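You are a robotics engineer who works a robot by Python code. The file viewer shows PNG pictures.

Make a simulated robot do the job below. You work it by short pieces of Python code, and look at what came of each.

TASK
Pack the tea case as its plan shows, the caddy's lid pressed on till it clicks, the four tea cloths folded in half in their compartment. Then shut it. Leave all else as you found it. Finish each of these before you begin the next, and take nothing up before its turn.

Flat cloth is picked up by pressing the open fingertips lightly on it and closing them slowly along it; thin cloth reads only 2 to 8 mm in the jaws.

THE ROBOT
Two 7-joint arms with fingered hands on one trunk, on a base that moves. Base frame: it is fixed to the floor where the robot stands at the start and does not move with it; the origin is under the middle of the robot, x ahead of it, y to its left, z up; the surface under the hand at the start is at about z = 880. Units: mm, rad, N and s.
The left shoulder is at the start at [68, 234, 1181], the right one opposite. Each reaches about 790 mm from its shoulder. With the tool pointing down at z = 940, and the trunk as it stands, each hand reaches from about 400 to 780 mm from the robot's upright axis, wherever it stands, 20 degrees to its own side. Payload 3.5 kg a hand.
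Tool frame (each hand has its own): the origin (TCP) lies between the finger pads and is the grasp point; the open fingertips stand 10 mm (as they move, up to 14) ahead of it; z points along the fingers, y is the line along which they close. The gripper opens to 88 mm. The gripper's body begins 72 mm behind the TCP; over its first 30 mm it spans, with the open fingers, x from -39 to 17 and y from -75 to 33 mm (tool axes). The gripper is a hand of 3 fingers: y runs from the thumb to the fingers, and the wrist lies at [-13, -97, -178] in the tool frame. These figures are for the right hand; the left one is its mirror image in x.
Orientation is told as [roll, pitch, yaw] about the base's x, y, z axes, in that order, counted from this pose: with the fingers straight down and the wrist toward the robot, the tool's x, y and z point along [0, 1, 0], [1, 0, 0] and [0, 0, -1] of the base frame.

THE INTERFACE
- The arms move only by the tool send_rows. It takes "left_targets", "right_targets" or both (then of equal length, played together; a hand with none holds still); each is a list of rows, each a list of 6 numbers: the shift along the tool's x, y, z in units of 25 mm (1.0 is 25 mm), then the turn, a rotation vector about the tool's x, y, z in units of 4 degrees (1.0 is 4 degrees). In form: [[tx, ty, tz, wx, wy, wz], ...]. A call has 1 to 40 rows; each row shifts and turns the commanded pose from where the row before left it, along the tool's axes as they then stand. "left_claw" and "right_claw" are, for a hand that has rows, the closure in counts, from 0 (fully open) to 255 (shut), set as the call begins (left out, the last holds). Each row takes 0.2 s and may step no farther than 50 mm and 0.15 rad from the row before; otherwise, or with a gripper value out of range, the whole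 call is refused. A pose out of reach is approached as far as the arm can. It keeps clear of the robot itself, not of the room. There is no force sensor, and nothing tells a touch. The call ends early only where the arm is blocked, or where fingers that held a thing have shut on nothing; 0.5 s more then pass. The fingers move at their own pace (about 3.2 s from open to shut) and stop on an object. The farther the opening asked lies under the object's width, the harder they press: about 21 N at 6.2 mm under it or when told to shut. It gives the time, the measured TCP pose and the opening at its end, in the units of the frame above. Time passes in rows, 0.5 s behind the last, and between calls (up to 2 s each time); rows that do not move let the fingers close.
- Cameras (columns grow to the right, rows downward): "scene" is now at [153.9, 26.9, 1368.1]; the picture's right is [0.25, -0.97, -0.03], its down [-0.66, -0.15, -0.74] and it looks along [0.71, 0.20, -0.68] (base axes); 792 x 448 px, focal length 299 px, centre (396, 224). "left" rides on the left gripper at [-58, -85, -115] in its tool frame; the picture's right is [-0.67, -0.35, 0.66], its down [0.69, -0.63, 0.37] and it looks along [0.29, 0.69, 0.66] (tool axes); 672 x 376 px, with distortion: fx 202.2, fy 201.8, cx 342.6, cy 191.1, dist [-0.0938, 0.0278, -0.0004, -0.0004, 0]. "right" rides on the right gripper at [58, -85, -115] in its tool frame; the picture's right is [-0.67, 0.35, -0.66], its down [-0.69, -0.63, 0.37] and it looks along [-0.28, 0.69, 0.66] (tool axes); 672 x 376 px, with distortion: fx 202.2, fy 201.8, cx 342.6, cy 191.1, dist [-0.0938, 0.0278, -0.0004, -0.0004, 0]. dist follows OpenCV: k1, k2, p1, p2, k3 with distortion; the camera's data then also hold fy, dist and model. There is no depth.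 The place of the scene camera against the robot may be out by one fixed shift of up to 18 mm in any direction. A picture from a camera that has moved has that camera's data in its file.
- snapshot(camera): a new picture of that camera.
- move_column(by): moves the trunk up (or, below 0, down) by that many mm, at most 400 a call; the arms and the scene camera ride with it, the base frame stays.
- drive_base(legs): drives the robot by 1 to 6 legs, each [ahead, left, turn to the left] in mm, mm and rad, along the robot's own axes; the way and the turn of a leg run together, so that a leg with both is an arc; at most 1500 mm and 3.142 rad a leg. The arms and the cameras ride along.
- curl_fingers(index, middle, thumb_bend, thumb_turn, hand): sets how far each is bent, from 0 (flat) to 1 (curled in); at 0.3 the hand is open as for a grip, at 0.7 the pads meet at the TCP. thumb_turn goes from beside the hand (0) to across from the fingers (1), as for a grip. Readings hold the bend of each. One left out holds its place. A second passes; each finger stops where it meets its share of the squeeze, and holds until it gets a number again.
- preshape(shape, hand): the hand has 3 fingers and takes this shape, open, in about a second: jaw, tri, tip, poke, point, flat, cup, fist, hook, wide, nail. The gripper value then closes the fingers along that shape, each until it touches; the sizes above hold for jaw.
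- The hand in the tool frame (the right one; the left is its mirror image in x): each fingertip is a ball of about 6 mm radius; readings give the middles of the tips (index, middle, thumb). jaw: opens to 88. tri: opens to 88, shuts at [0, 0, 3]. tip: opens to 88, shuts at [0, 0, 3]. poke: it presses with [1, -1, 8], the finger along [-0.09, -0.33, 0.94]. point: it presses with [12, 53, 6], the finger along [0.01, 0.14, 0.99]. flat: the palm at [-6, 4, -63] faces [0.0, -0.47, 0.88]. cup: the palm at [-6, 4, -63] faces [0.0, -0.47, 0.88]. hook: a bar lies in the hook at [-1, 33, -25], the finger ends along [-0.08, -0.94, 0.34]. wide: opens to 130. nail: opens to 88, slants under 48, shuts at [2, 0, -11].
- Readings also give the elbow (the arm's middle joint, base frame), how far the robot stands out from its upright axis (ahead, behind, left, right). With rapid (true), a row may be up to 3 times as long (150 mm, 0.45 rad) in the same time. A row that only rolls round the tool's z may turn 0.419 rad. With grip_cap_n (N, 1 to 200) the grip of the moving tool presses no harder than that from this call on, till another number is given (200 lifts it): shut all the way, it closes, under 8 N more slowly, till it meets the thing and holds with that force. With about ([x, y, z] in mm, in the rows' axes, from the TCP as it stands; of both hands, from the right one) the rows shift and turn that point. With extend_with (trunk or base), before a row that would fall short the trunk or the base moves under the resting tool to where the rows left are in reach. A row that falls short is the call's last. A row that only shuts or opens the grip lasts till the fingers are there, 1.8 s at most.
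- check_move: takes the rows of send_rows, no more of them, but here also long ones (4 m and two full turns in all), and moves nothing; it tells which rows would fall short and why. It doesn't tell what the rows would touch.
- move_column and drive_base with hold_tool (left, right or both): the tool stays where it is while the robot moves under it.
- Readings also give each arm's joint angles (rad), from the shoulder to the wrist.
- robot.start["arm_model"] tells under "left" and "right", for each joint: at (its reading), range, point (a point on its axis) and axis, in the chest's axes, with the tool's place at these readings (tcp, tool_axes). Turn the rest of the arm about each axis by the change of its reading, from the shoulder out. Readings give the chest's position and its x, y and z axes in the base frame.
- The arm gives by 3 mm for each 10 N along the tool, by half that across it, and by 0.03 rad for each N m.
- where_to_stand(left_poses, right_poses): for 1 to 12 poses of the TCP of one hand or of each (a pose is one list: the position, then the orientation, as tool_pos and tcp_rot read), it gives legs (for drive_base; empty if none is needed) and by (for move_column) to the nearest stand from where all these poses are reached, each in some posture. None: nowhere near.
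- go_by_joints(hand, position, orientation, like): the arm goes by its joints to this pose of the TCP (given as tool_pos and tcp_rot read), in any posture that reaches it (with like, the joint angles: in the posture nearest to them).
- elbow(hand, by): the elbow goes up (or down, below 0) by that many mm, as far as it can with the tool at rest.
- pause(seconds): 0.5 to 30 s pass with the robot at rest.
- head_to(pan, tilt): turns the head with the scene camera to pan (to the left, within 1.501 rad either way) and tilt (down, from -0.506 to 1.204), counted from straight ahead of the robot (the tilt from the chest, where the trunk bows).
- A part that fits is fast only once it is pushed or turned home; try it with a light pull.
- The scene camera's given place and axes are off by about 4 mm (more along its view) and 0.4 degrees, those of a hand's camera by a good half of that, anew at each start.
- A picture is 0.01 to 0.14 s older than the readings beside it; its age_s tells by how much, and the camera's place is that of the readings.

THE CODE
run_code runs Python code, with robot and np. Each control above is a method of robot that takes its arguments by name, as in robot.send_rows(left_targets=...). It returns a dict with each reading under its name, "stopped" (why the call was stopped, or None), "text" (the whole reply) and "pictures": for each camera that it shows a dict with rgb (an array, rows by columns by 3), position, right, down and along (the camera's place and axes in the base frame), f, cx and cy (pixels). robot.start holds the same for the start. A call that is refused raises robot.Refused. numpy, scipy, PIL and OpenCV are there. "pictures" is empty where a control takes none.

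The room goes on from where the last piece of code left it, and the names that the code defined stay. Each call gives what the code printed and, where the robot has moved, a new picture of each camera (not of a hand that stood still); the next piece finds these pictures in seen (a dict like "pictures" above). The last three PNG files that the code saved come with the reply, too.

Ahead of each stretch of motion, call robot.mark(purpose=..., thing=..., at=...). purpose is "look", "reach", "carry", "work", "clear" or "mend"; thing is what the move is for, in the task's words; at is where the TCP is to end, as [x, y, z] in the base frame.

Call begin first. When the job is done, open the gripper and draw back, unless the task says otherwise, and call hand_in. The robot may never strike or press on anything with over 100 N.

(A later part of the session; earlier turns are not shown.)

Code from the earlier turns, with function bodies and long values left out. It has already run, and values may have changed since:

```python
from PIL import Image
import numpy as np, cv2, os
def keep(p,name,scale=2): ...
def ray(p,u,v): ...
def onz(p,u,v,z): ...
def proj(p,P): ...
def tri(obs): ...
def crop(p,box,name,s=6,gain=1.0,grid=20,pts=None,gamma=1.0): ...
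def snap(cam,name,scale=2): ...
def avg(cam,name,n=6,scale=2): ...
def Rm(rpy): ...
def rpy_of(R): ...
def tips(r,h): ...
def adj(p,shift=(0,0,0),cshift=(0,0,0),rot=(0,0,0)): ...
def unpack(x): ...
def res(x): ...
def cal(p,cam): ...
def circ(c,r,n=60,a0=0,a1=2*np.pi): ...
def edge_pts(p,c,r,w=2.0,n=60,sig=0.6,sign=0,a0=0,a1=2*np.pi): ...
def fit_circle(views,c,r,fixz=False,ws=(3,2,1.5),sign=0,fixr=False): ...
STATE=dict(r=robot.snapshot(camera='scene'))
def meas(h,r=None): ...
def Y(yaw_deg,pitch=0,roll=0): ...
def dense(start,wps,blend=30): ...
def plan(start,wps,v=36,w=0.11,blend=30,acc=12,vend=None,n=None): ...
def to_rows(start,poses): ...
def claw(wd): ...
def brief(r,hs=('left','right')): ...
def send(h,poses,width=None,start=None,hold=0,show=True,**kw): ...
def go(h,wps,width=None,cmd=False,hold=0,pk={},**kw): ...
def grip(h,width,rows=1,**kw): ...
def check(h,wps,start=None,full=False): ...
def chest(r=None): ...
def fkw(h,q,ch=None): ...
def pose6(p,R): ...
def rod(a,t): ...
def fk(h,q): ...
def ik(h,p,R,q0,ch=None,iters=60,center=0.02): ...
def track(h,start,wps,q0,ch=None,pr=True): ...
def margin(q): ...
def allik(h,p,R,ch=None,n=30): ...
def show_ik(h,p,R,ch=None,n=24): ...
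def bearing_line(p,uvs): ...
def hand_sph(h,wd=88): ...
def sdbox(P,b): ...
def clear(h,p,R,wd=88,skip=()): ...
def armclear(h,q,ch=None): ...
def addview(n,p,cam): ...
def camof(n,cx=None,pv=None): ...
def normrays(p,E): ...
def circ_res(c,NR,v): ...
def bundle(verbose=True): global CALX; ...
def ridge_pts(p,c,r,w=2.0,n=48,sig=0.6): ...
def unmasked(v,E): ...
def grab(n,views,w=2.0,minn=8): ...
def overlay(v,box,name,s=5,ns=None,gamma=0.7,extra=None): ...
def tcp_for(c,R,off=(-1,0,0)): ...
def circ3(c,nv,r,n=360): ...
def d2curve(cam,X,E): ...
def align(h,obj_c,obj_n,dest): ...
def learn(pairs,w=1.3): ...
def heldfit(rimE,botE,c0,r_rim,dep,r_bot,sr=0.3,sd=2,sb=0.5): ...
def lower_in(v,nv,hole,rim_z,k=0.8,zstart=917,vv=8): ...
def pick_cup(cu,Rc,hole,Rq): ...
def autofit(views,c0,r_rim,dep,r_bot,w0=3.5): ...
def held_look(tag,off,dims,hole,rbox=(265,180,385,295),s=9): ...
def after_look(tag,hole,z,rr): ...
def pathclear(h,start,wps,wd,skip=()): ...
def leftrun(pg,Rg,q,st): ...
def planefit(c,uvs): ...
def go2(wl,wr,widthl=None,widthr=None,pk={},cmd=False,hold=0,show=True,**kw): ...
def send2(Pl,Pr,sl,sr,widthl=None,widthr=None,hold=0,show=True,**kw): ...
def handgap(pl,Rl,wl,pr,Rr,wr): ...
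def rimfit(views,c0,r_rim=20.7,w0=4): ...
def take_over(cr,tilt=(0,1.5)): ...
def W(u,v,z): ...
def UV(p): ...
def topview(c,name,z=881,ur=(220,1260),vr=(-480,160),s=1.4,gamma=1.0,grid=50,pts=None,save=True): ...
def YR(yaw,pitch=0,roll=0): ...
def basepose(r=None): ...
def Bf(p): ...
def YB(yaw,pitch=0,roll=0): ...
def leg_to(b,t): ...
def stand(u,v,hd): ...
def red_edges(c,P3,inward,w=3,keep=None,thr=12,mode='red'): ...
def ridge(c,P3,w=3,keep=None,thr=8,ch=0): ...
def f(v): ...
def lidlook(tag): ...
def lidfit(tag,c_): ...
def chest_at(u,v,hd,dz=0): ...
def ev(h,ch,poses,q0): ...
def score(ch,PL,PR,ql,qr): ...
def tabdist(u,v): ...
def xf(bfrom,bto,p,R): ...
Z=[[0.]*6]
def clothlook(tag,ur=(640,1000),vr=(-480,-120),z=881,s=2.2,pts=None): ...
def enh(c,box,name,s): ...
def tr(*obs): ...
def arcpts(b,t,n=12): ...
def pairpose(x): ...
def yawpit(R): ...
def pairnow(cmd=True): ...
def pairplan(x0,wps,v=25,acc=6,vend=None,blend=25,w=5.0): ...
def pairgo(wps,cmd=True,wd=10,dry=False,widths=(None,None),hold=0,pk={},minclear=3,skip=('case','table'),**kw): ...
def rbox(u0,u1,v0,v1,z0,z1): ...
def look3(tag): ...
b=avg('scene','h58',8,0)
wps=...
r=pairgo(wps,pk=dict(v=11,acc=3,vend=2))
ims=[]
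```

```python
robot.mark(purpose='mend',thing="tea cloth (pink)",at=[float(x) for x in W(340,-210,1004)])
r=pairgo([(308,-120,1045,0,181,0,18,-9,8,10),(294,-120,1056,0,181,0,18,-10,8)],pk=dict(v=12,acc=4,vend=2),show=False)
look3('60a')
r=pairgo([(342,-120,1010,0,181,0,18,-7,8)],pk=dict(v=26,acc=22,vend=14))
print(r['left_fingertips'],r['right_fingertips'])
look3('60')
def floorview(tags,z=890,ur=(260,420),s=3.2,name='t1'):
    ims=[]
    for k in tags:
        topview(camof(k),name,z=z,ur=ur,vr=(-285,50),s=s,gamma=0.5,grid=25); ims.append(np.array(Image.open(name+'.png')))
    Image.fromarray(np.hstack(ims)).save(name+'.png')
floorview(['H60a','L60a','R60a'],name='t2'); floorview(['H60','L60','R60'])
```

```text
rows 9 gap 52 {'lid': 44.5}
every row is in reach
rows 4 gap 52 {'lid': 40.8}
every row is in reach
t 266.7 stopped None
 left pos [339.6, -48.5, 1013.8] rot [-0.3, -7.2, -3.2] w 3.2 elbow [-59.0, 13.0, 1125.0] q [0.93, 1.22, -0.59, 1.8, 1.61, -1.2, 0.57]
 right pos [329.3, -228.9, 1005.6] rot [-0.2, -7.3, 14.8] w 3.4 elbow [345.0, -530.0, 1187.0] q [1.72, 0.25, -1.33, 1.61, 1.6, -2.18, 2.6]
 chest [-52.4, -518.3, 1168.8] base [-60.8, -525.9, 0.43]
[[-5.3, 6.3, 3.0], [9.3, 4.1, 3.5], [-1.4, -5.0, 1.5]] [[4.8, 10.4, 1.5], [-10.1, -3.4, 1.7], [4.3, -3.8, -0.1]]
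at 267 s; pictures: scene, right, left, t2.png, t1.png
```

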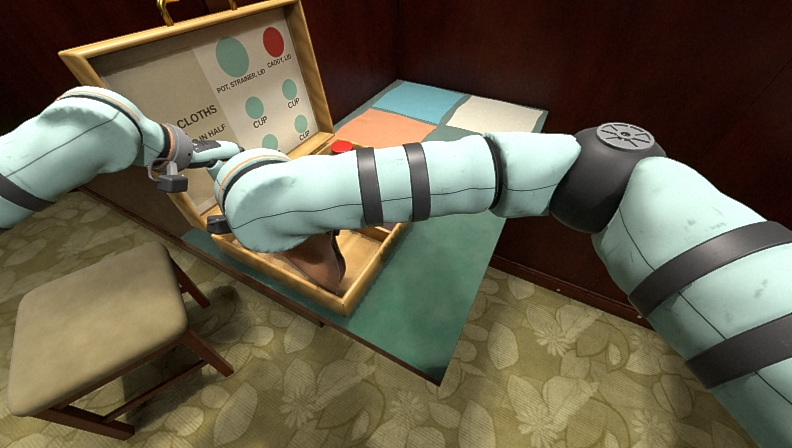

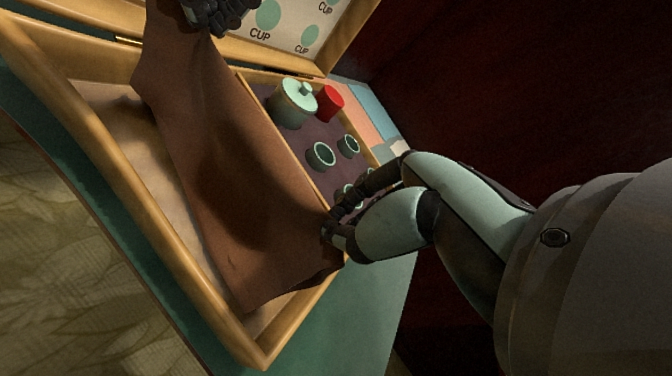

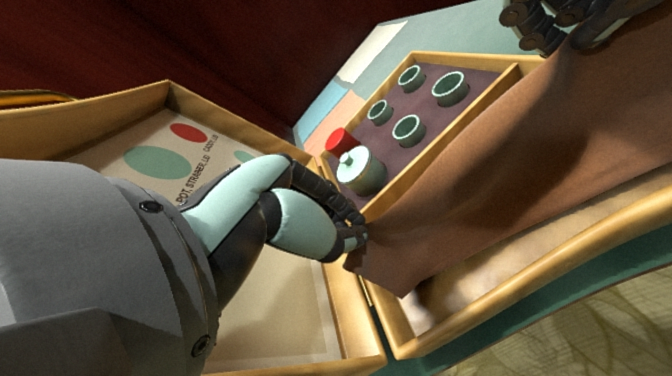

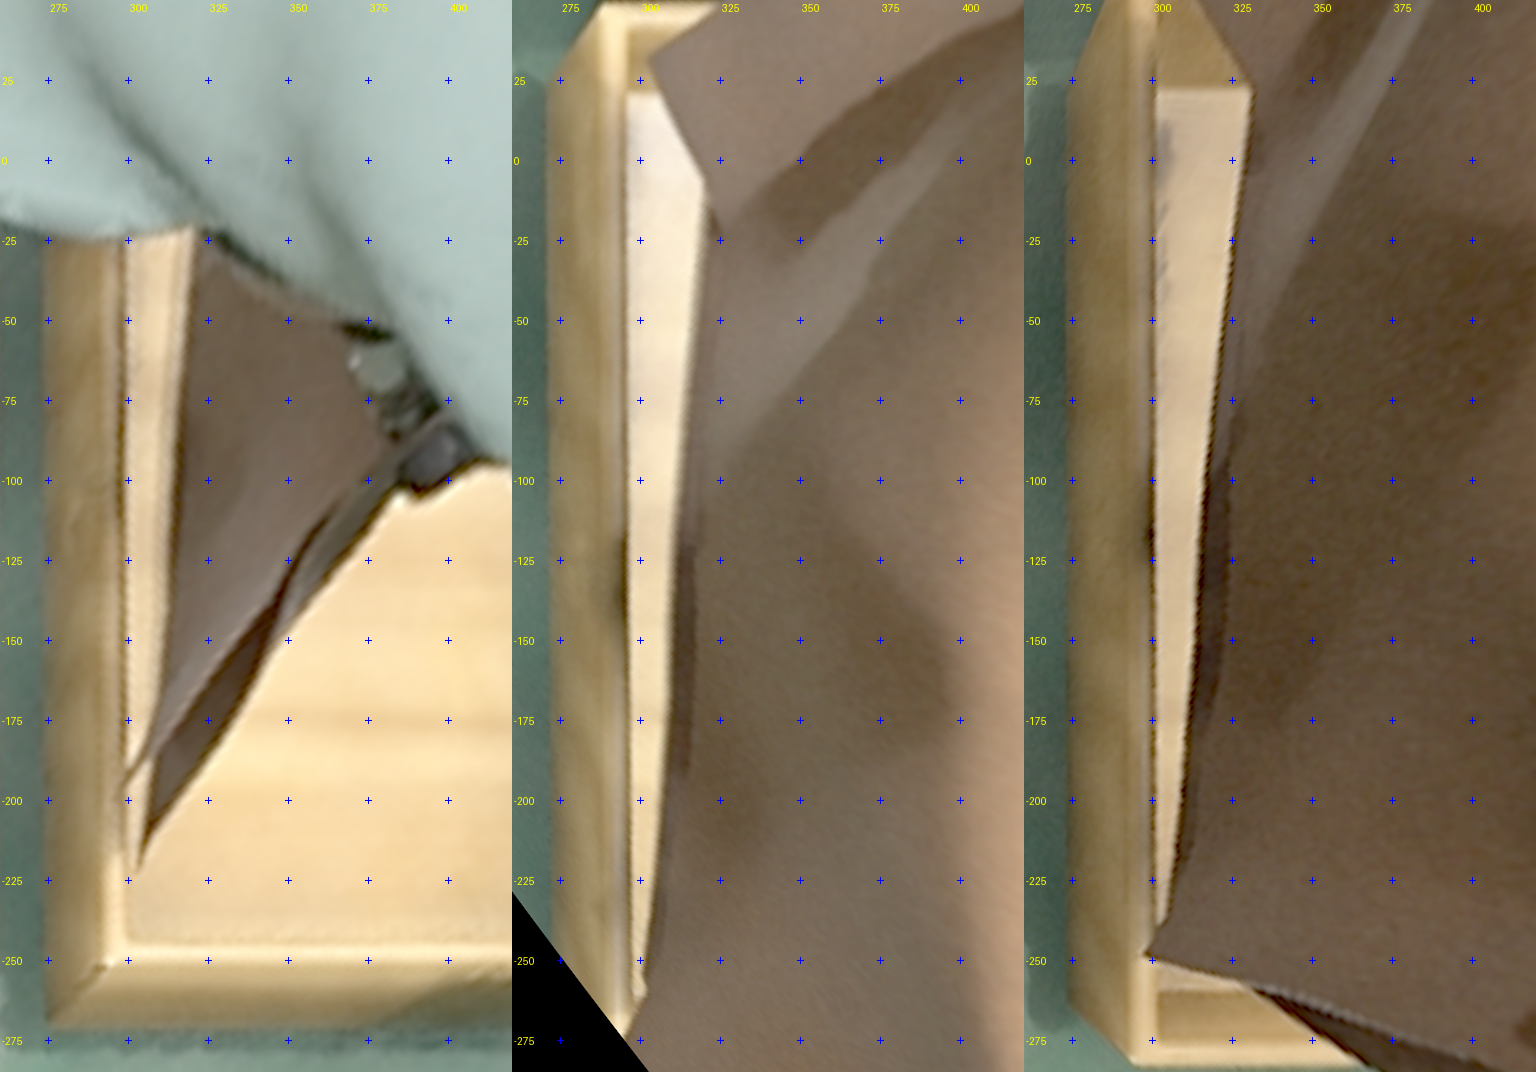

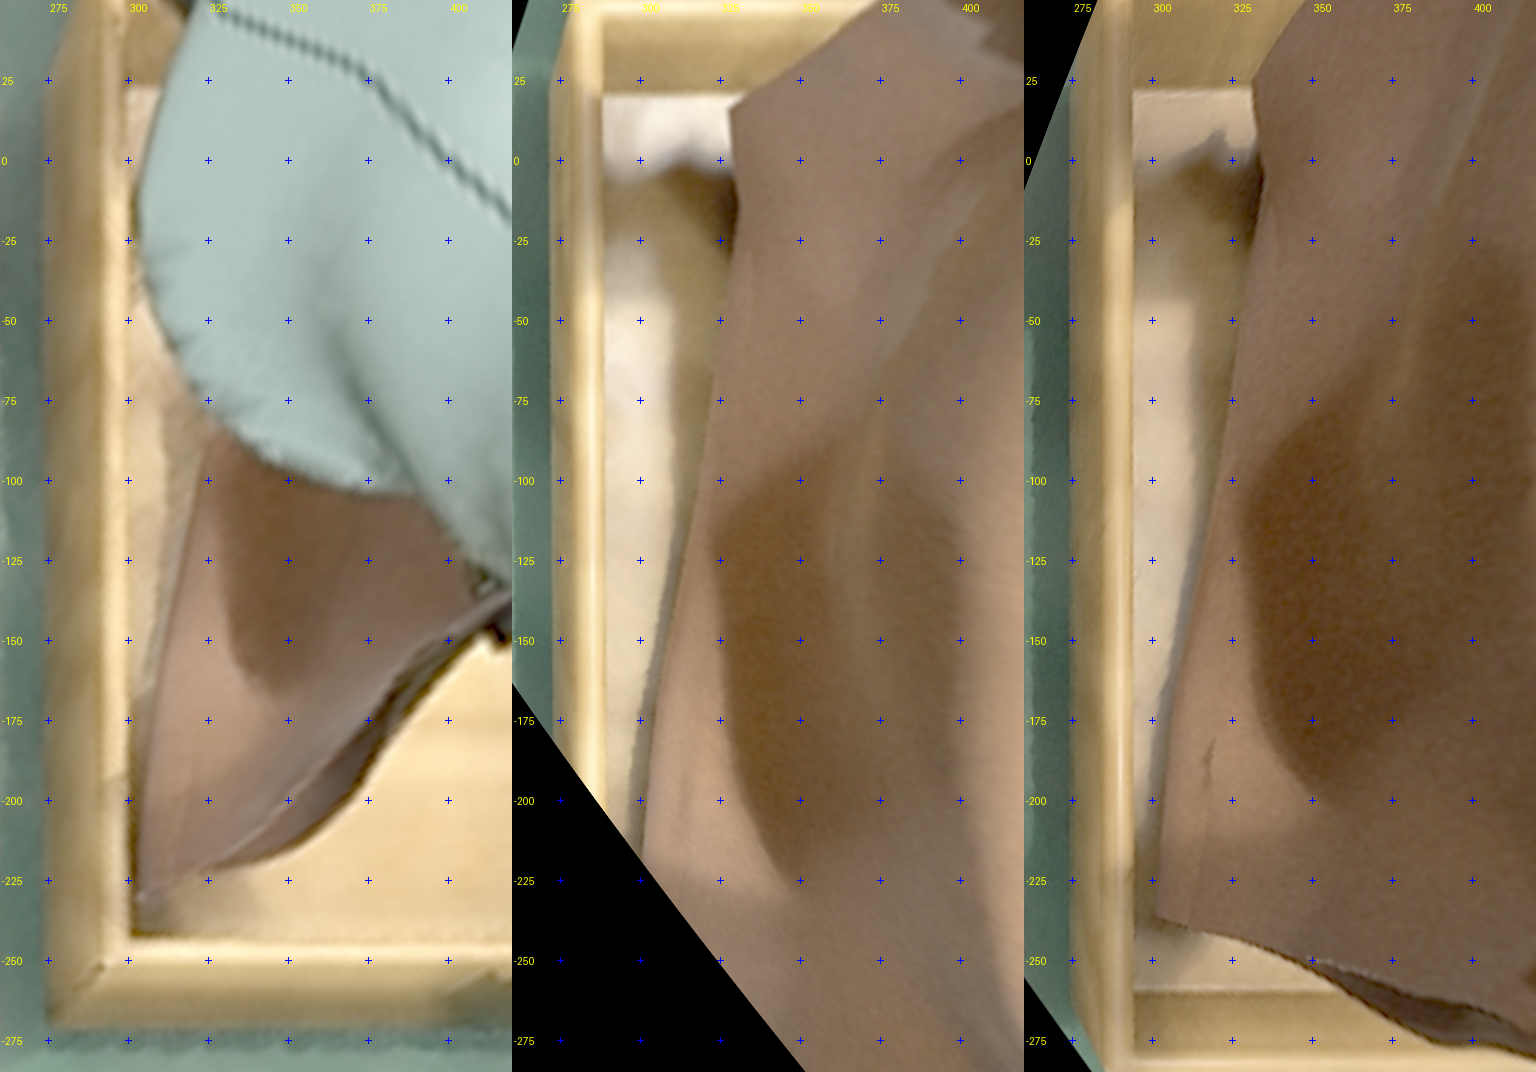

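```python
robot.mark(purpose='mend',thing="tea cloth (pink)",at=[float(x) for x in W(317,-210,999)])
r=pairgo([(322,-120,1036,0,181,0,18,-9,-8,12),(293,-120,1037,0,181,0,18,-10,-12)],pk=dict(v=12,acc=4,vend=2),show=False)
look3('61a')
r=pairgo([(316,-120,1015,0,181,0,18,-8,-12,6),(318,-120,1003,0,181,0,18,-7,2)],pk=dict(v=20,acc=20,vend=5))
look3('61')
floorview(['H61a','L61a','R61a'],name='t2'); floorview(['H61','L61','R61'])
```

```text
rows 9 gap 52 {'lid': 41.1}
every row is in reach
rows 5 gap 52 {'lid': 41.8}
every row is in reach
t 270.9 stopped None
 left pos [314.6, -46.5, 1003.8] rot [-0.2, -7.3, -3.2] w 3.2 elbow [-85.0, 17.0, 1124.0] q [0.83, 1.28, -0.55, 1.89, 1.6, -1.16, 0.57]
 right pos [304.9, -227.2, 1001.8] rot [-0.3, -7.2, 14.9] w 3.4 elbow [337.0, -519.0, 1192.0] q [1.76, 0.21, -1.35, 1.64, 1.66, -2.21, 2.69]
 chest [-52.1, -517.8, 1167.2] base [-60.8, -525.9, 0.43]
at 271 s; pictures: scene, right, left, t2.png, t1.png
```

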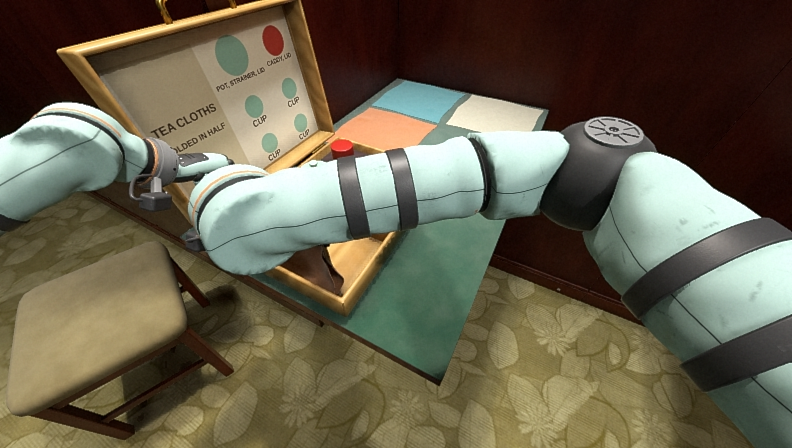

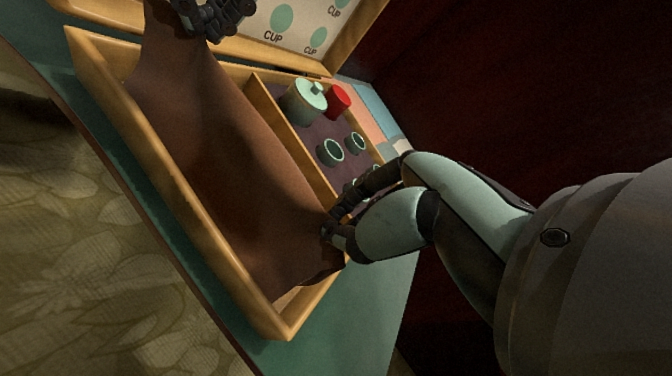

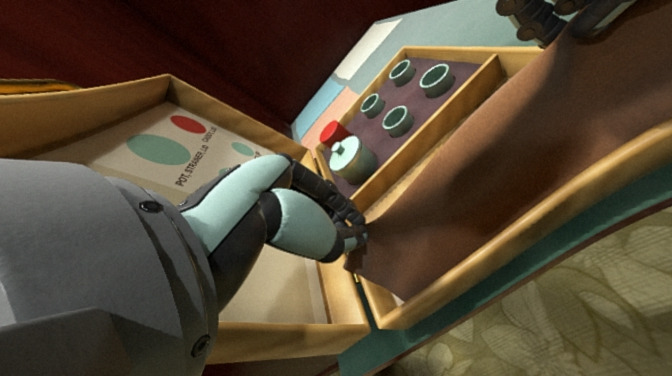

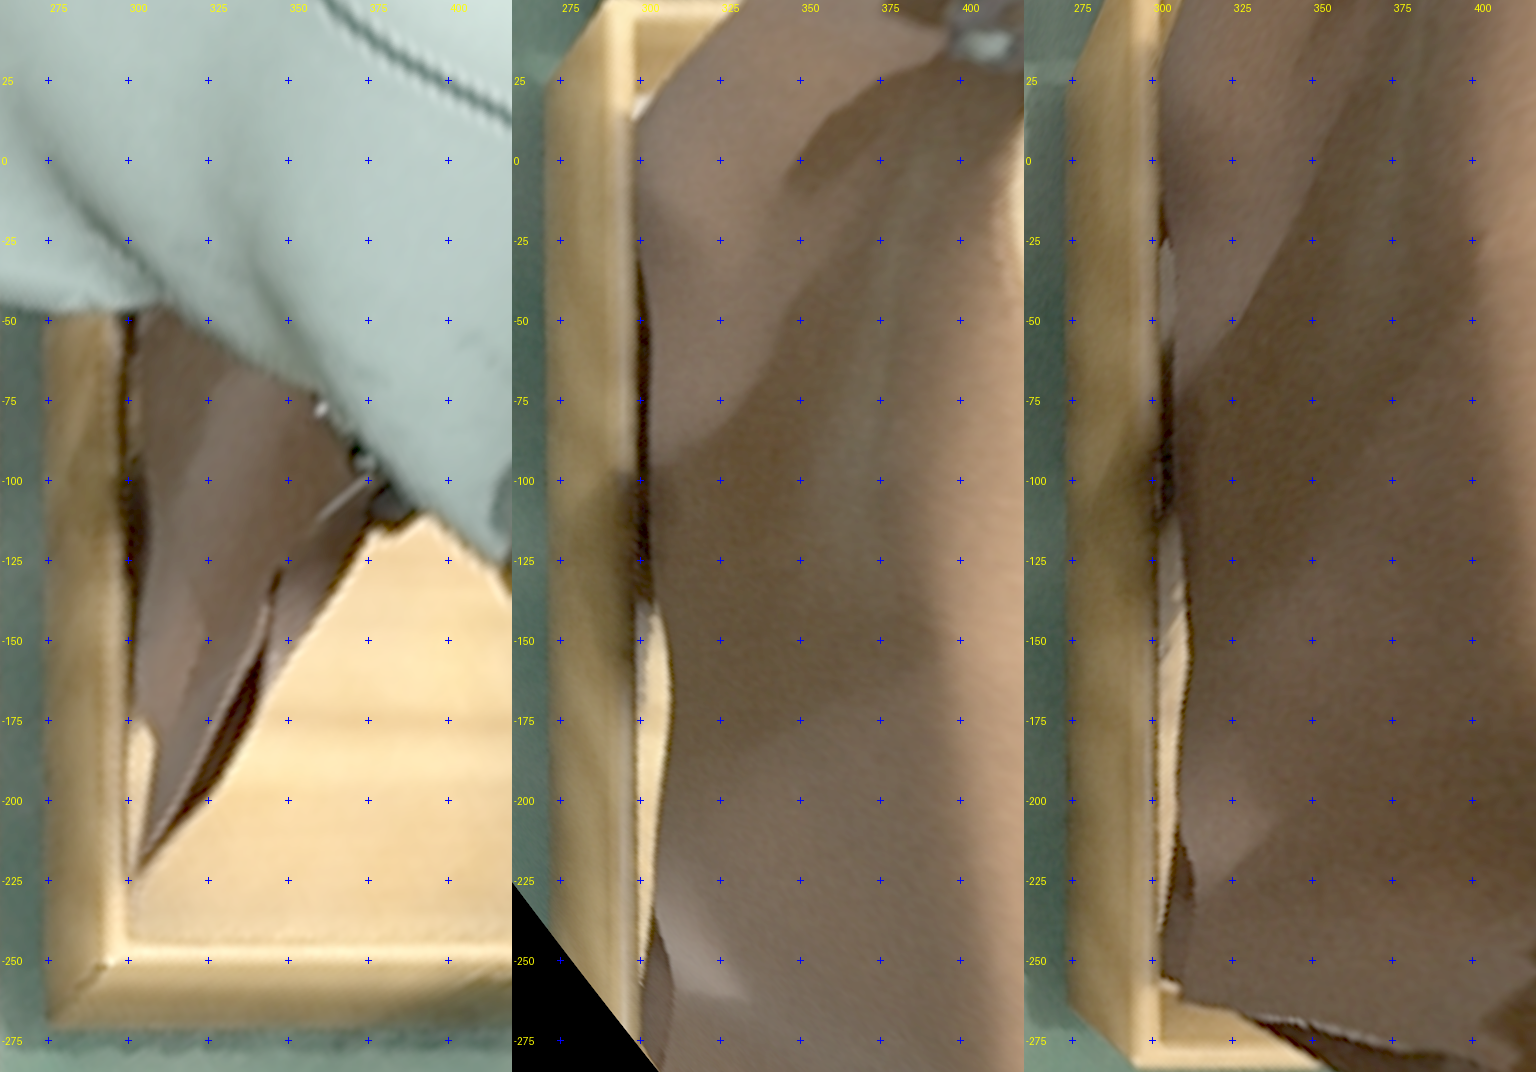

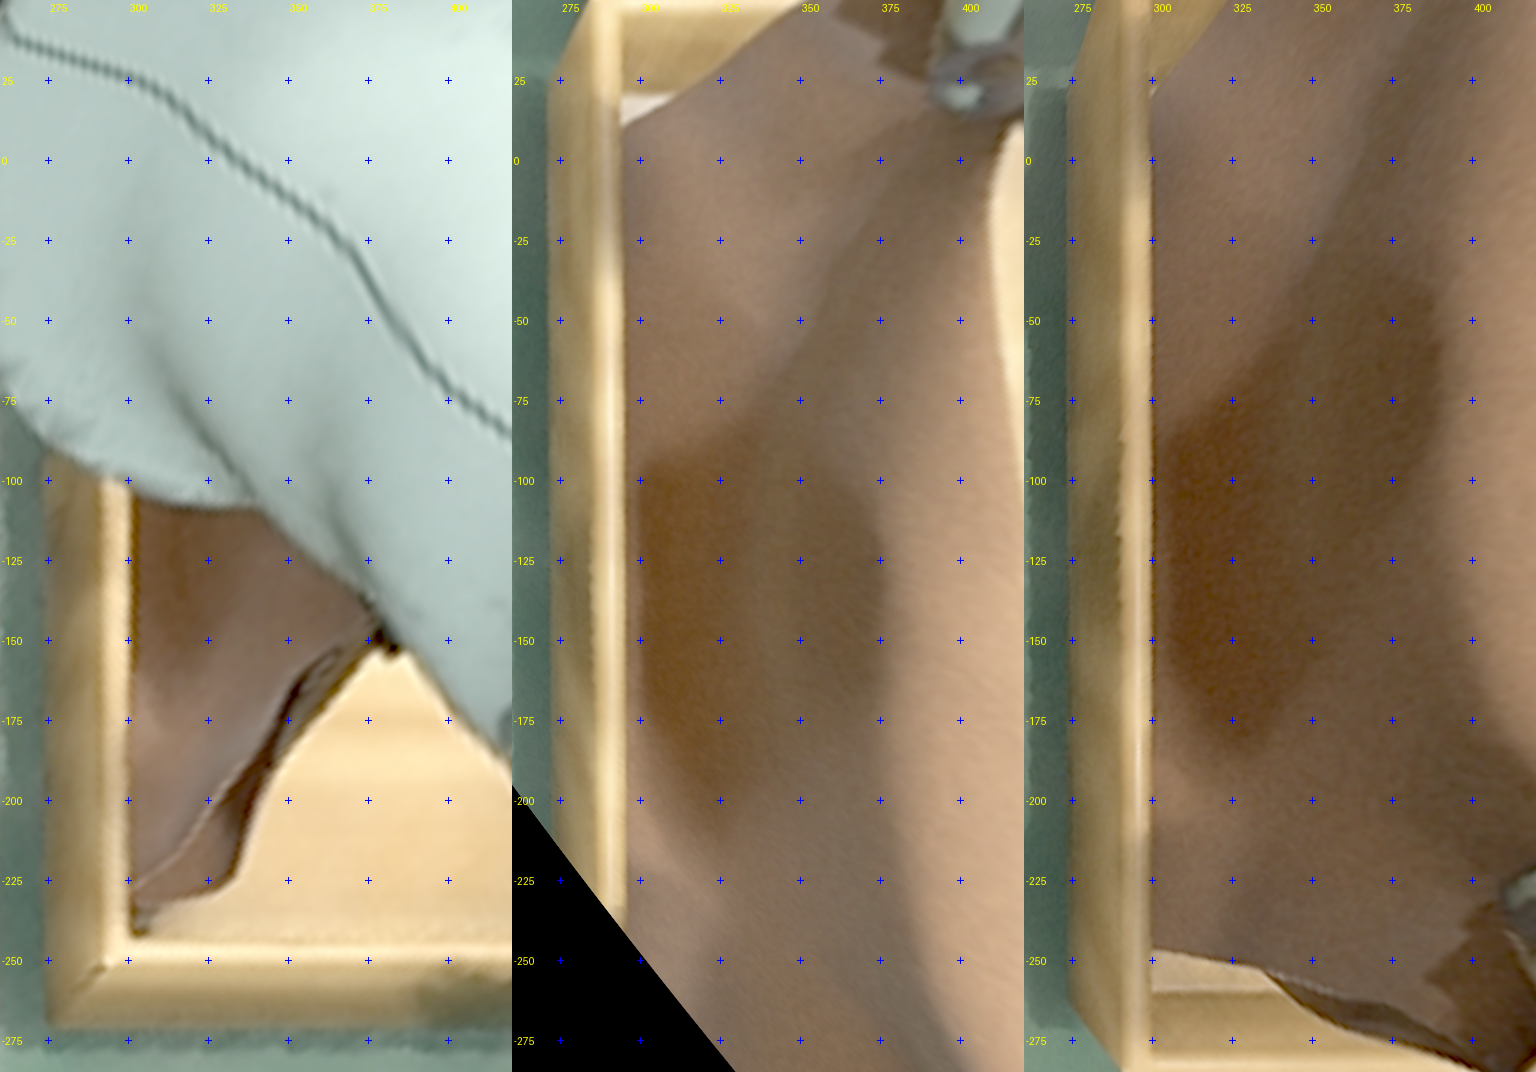

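```python
robot.mark(purpose='work',thing="tea cloth (pink)",at=[float(x) for x in W(384,-210,912)])
r=pairgo([(341,-120,974,0,181,0,17,-5,3,15),(363,-120,946,0,181,0,16,-2,2,15),(383,-120,914,0,181,0,14,0,0)],pk=dict(v=12,acc=4,vend=3))
look3('62'); floorview(['H62','L62','R62'],z=892,ur=(260,450),s=2.8)
crop(camof('H62'),(290,225,380,310),'c',s=12,gamma=0.6,grid=10)
```

```text
rows 13 gap 41 {'lid': 24.3, 'pot': 53.1, 'w_near': 55.4, 'w_div': 28.0, 'w_front': 38.1, 'w_rear': 35.7}
every row is in reach
t 274.3 stopped None
 left pos [379.9, -50.5, 914.4] rot [0.0, -0.1, -3.4] w 3.2 elbow [-5.0, -12.0, 1076.0] q [0.95, 0.98, -0.72, 1.53, 1.48, -1.21, 0.47]
 right pos [370.3, -230.9, 913.8] rot [0.1, -0.3, 10.6] w 3.4 elbow [347.0, -540.0, 1127.0] q [1.54, 0.22, -1.36, 1.42, 1.4, -1.94, 2.4]
 chest [-51.4, -518.1, 1167.2] base [-60.8, -525.9, 0.43]
at 274 s; pictures: scene, right, left, t1.png, c.png
```

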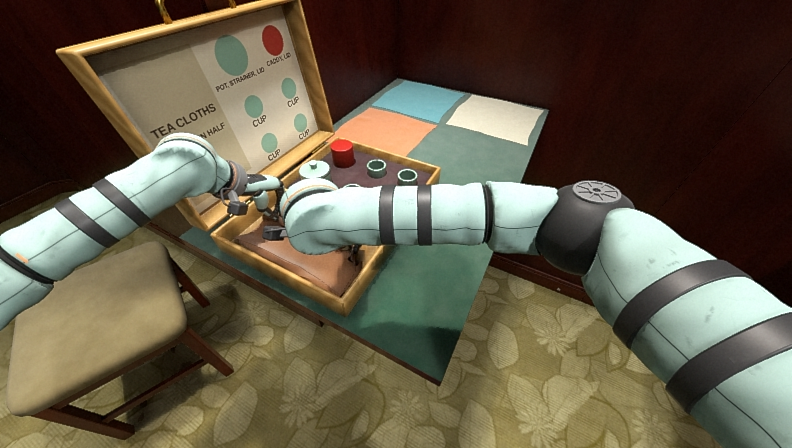

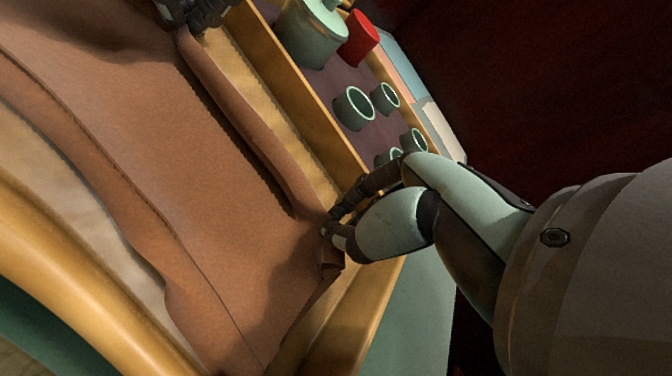

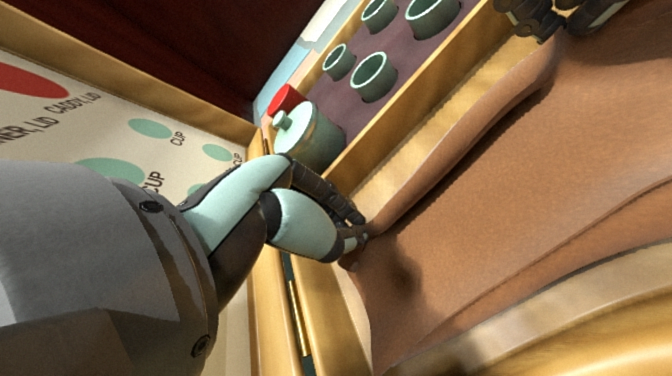

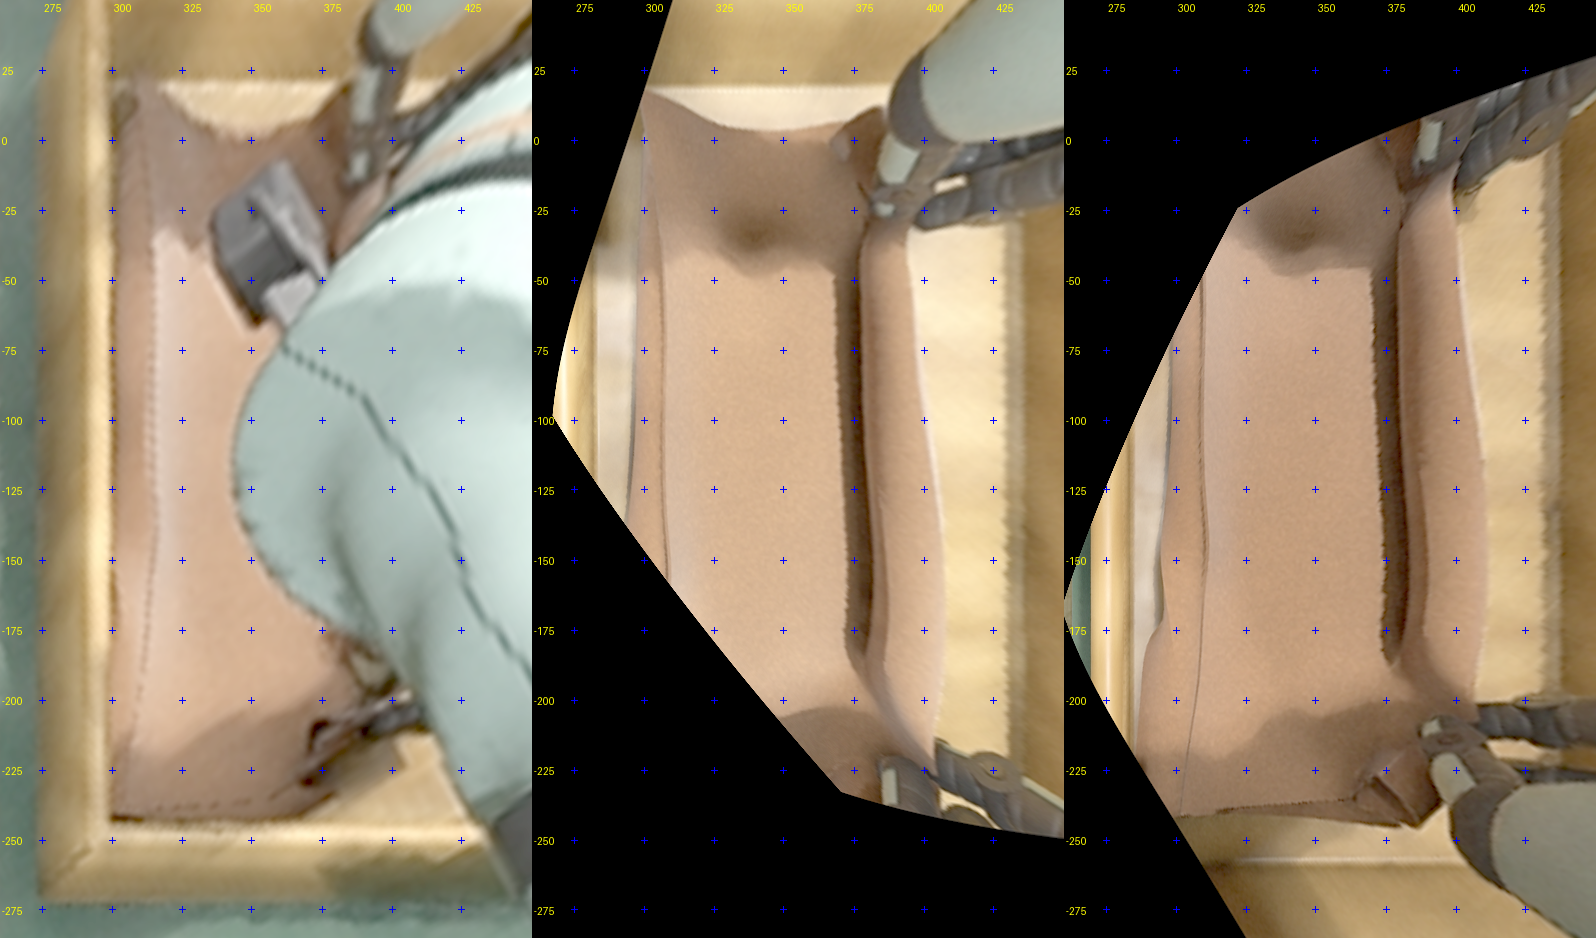

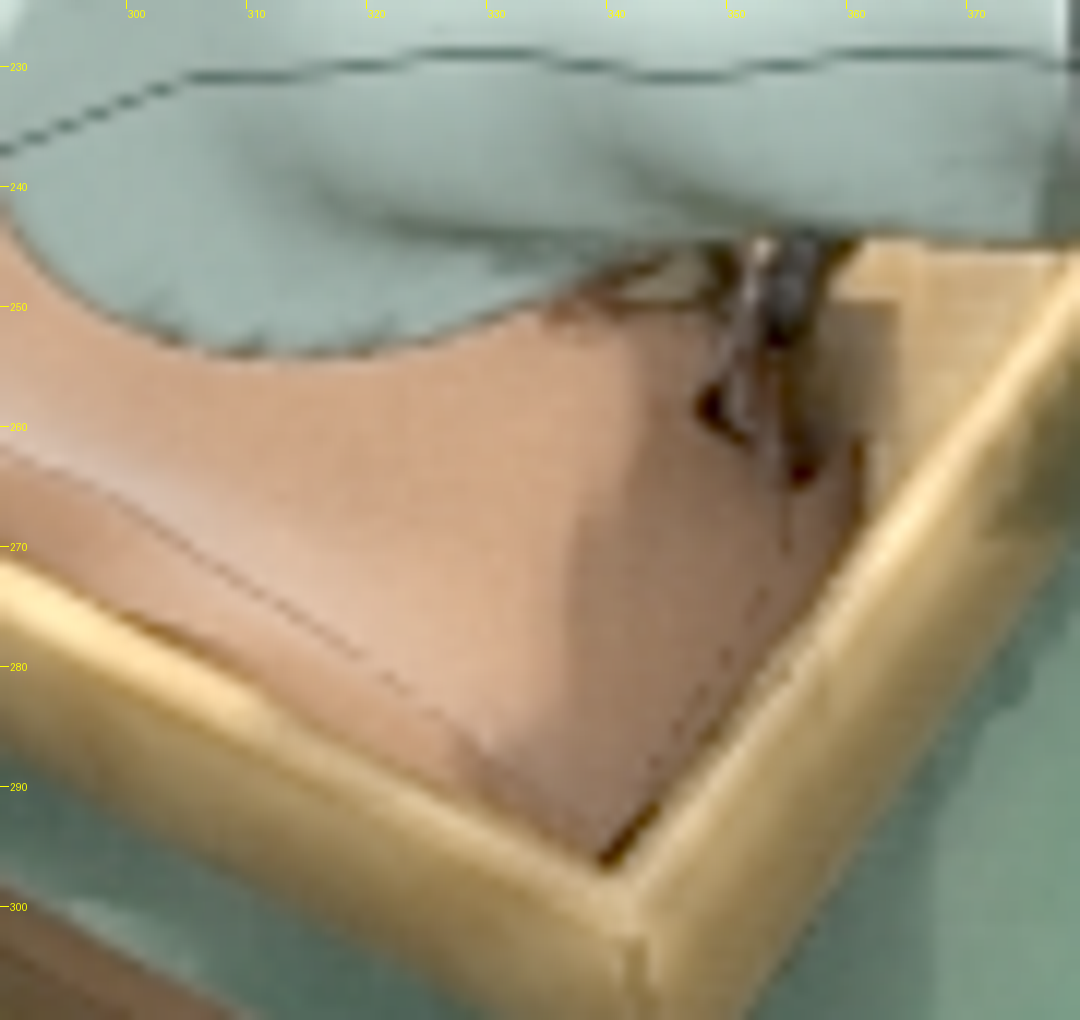

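```python
r=pairgo([(395,-120,911,0,181,0,13,0,0,4),(401,-120,906,0,181,0,12,0,0)],pk=dict(v=6,acc=3,vend=2),show=False)
look3('63a')
robot.mark(purpose='clear',thing="tea cloth (pink)",at=[float(x) for x in W(400,-210,1000)])
r=robot.send_rows(left_targets=Z*4,right_targets=Z*4,left_claw=claw(22),right_claw=claw(22),grip_cap_n=12); STATE['r']=r; brief(r); print(r['left_fingertips'],r['right_fingertips'])
look3('63'); floorview(['H63a','L63a','R63a'],z=892,ur=(260,450),s=2.8,name='t2'); floorview(['H63','L63','R63'],z=892,ur=(260,450),s=2.8)
```

```text
rows 6 gap 37 {'lid': 23.3, 'pot': 35.0, 'w_div': 8.6, 'w_front': 37.7, 'w_rear': 34.7}
every row is in reach
t 278.3 stopped None
 left pos [395.3, -50.9, 906.5] rot [0.0, -0.3, -3.3] w 22.8 elbow [12.0, -21.0, 1070.0] q [0.98, 0.91, -0.73, 1.44, 1.46, -1.19, 0.43]
 right pos [384.4, -232.2, 907.2] rot [-0.2, -0.4, 8.9] w 23.9 elbow [346.0, -541.0, 1123.0] q [1.53, 0.22, -1.36, 1.36, 1.38, -1.91, 2.37]
 chest [-55.1, -518.6, 1167.2] base [-60.9, -525.9, 0.43]
[[-5.2, 16.9, 3.1], [9.5, 17.0, 2.5], [-0.1, -18.4, 3.4]] [[4.5, 17.6, 3.5], [-9.1, 16.8, 2.8], [0.2, -17.7, 2.1]]
at 278 s; pictures: scene, right, left, t2.png, t1.png
```

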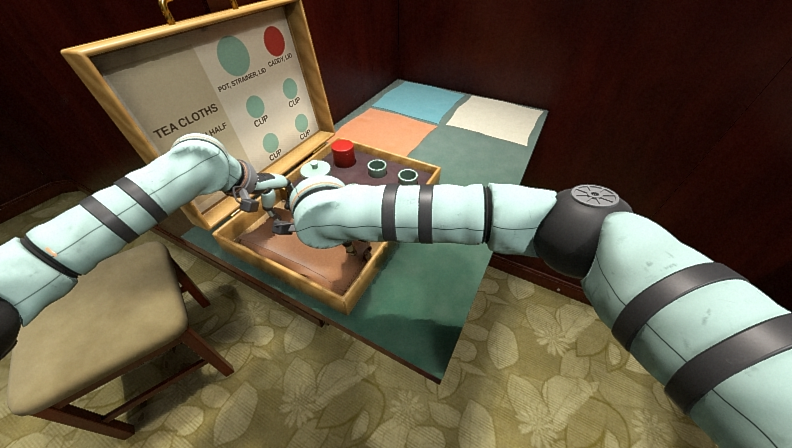

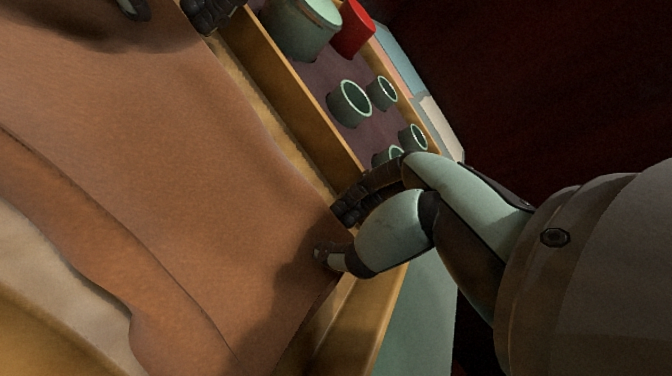

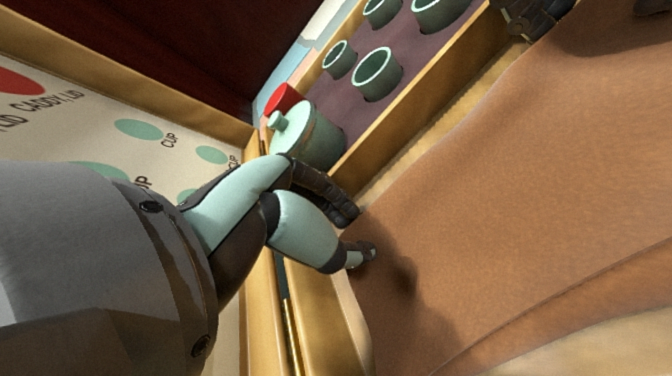

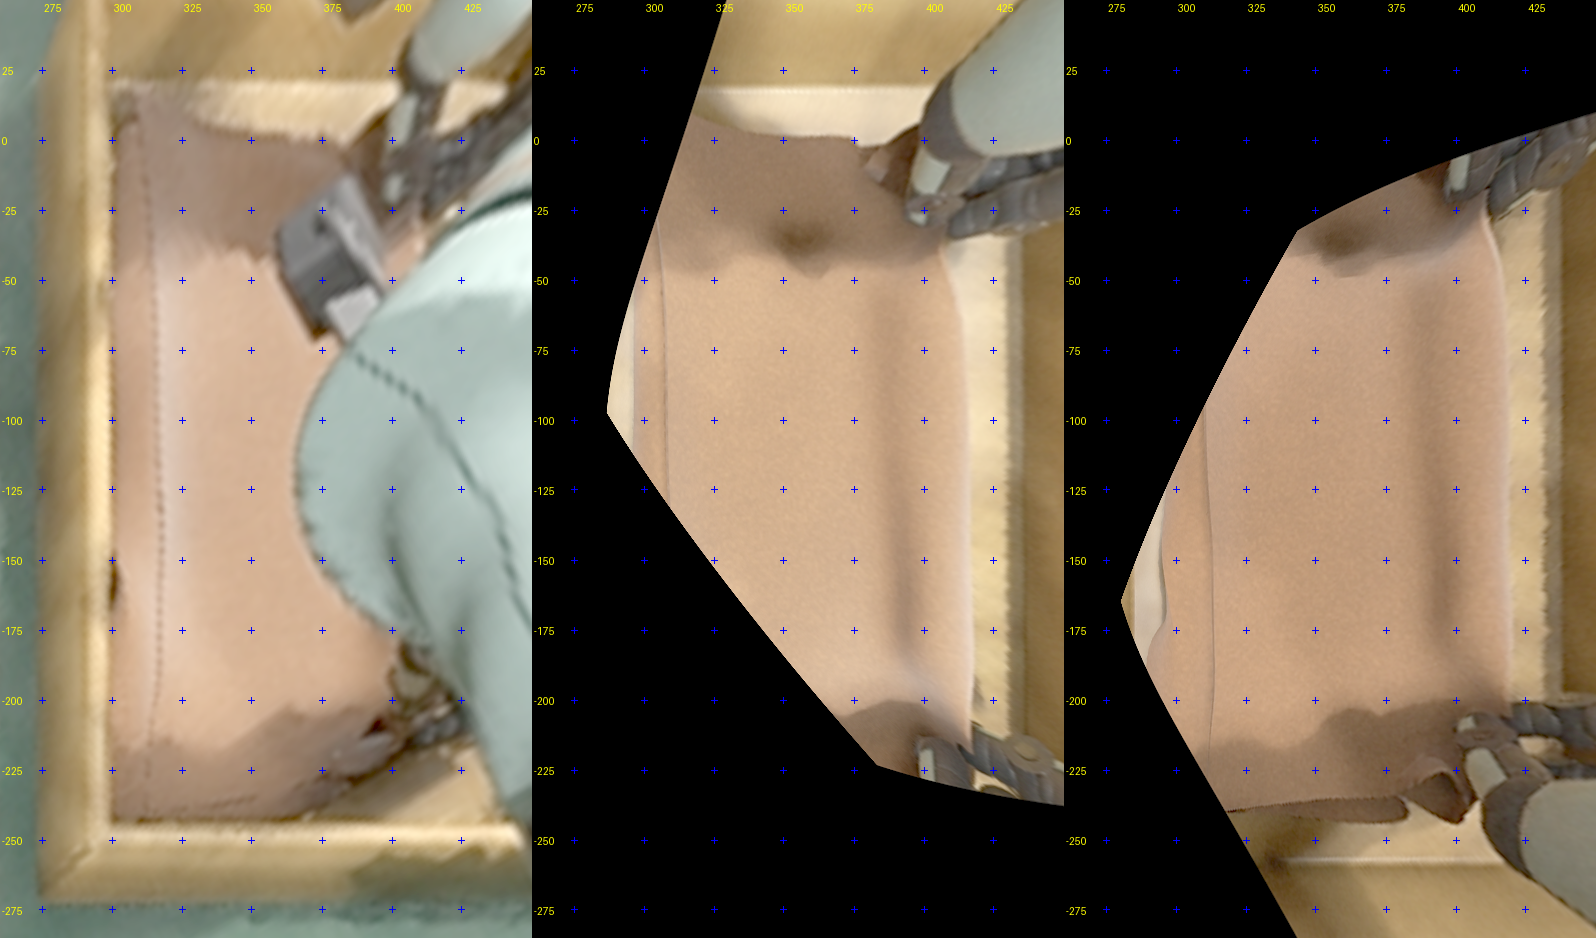

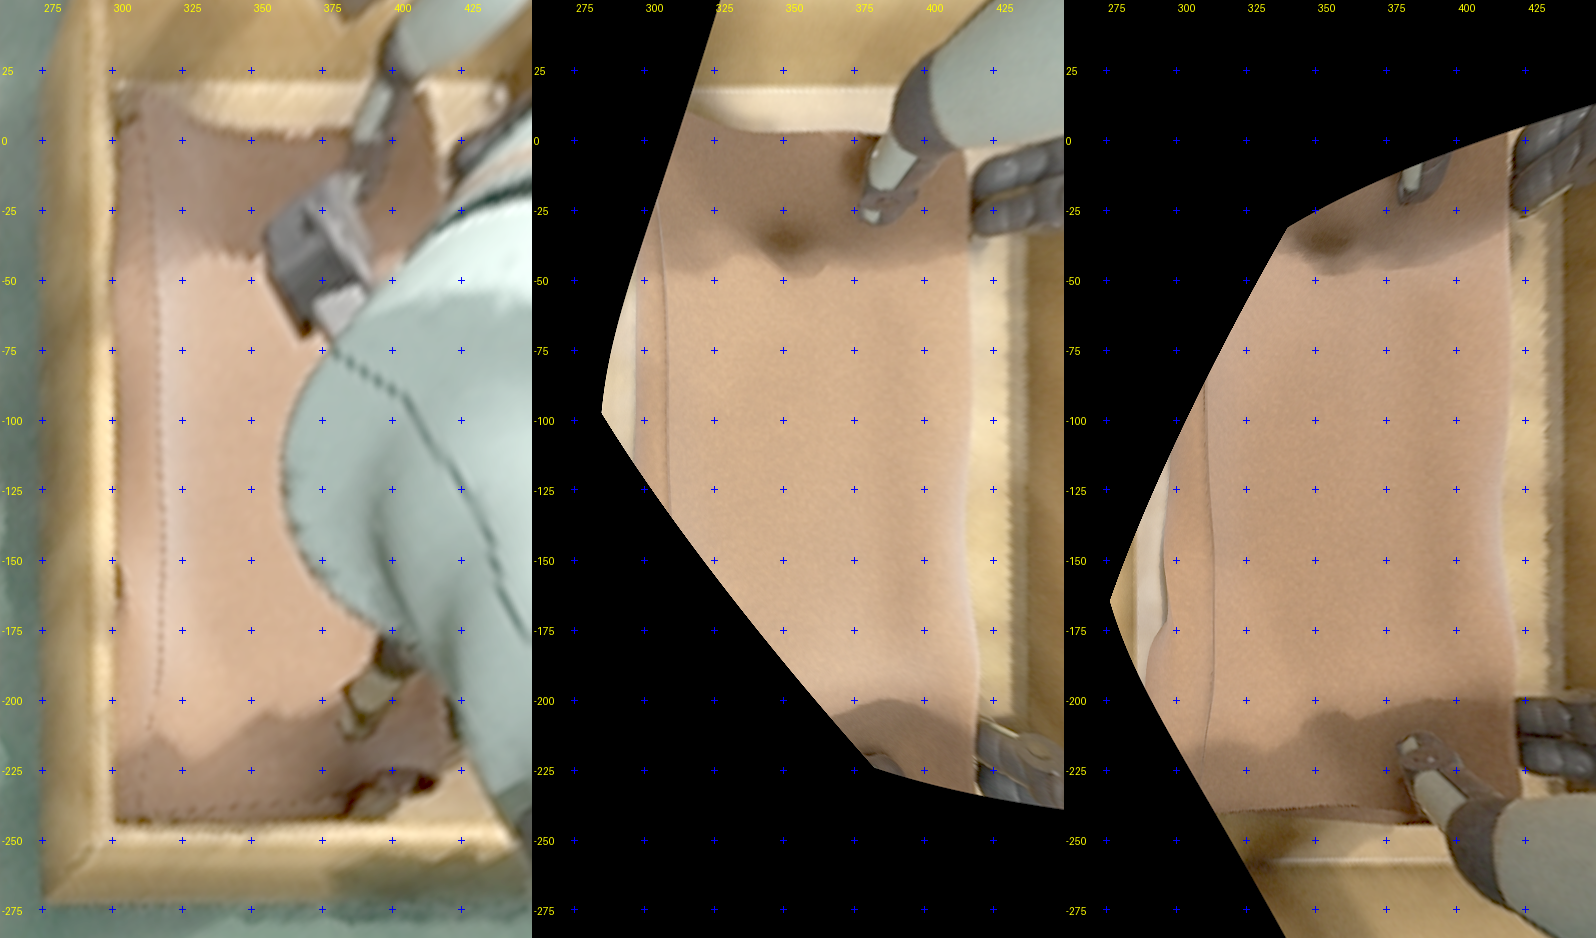

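```python
r=STATE['r']; ql,qr=r['left_joint angles'],r['right_joint angles']
for P_ in((690,-672,84),(680,-675,83),(700,-675,86)):
    print(P_,score(chest_at(*P_),[(731,-2,1020,84,-10,0),(731,-2,889,84,0,0),(731,-20,1095,84,-15,0)],[(909,-8,1020,96,-10,0),(909,-8,889,96,0,0),(909,-20,1095,96,-15,0)],ql,qr))
for Q_ in((-15,-560,31),(-30,-545,30),(-40,-530,28),(-60,-520,26)):
    print(Q_,min(round(tabdist(*UV(np.r_[p[:2],0])[:2])) for p in arcpts(stand(690,-672,84),stand(*Q_),30)),
      score(chest_at(*Q_),[(460,-29,1095,0,-15,0),(460,-29,1040,0,-15,0),(325,-29,915,0,-10,0),(265,-29,1050,0,-10,0),(400,-29,915,0,0,0)],[(460,-209,1095,16,-15,0),(460,-209,1040,16,-15,0),(325,-209,915,16,-10,0),(265,-209,1050,18,-10,0),(400,-209,915,14,0,0)],ql,qr))
print(min(round(tabdist(*UV(np.r_[p[:2],0])[:2])) for p in arcpts(basepose(),stand(690,-672,84),30)))
```

```text
(690, -672, 84) [(0, 0.68, 85, 490, 554, np.float64(1.75)), (0, 1.01, 57, 475, 538, np.float64(1.16))]
(680, -675, 83) [(0, 0.68, 86, 494, 557, np.float64(1.75)), (0, 0.94, 67, 482, 545, np.float64(1.13))]
(700, -675, 86) [(0, 0.65, 88, 496, 560, np.float64(1.71)), (0, 1.02, 50, 470, 533, np.float64(1.18))]
(-15, -560, 31) 229 [(0, 0.6, 27, 386, 510, np.float64(1.24)), (0, 0.21, 114, 466, 511, np.float64(2.14))]
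(-30, -545, 30) 229 [(0, 0.57, 25, 379, 509, np.float64(1.24)), (0, 0.21, 114, 454, 505, np.float64(2.14))]
(-40, -530, 28) 228 [(0, 0.52, 24, 367, 501, np.float64(1.25)), (0, 0.22, 114, 445, 502, np.float64(2.16))]
(-60, -520, 26) 229 [(0, 0.51, 23, 366, 504, np.float64(1.24)), (0, 0.26, 115, 443, 509, np.float64(2.23))]
225
at 278 s; pictures: none, as the robot has not moved
```

```python
P2=(690,-674,84); bP2=stand(*P2)
print([round(tabdist(*UV(np.r_[p[:2],0])[:2])) for p in arcpts(basepose(),bP2,14)])
def pair_at(bfrom,bto,x):
    """pair state x (room frame, robot at bfrom) as it stands with the robot at bto"""
    x=np.array(x,float); p,_=xf(bfrom,bto,W(*x[:3]),np.eye(3)); x[:3]=UV(p); x[3]+=np.degrees(bto[2]-bfrom[2]); return x
pre_o=np.array([820,-5,1015,88.5,178,-5,7,-10,0])
x1=pair_at(bP2,basepose(),pre_o); print(x1.round(1))
r=pairgo([(395,-120,915,0,181,0,12,0,0,5),(388,-120,975,0,181,0,12,-2,0)],wd=22,pk=dict(v=20,acc=8,vend=20),minclear=-5,show=False)
look3('64a')
robot.mark(purpose='reach',thing="tea cloth (orange)",at=[float(x) for x in W(909,-8,889)])
r=pairgo([(410,-135,1020,4,180,-1,11,-4,0,40),tuple(x1)],wd=50,widths=(50,50),pk=dict(v=32,acc=12,vend=8))
look3('64'); floorview(['H64','L64a','R64a'],z=893,ur=(260,470),s=2.8)
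crop(camof('H64'),(200,170,420,330),'c',s=6,gamma=0.7)
```

```text
[305, 274, 249, 232, 225, 229, 242, 254, 261, 264, 262, 256, 246, 231]
[ 596.9 -263.4 1015.    32.4  178.    -5.     7.   -10.     0. ]
rows 5 gap 37 {'lid': 23.9, 'pot': 37.8, 'w_div': 9.8, 'w_front': 38.7, 'w_rear': 35.3}
every row is in reach
rows 13 gap 37 {'lid': 35.4, 'pot': 38.5, 'w_div': 51.3, 'w_front': 58.3}
every row is in reach
t 283.6 stopped None
 left pos [536.2, -218.3, 1015.0] rot [0.1, -10.2, 24.1] w 49.1 elbow [159.0, -133.0, 1123.0] q [1.43, 0.44, -0.92, 1.25, 1.04, -1.57, 1.46]
 right pos [623.7, -374.6, 1015.7] rot [0.0, -9.9, 36.1] w 47.6 elbow [402.0, -719.0, 1149.0] q [1.38, 0.83, -1.02, 1.37, 1.26, -1.19, 1.04]
 chest [-49.9, -519.9, 1167.2] base [-60.8, -525.9, 0.43]
at 284 s; pictures: scene, right, left, t1.png, c.png
```

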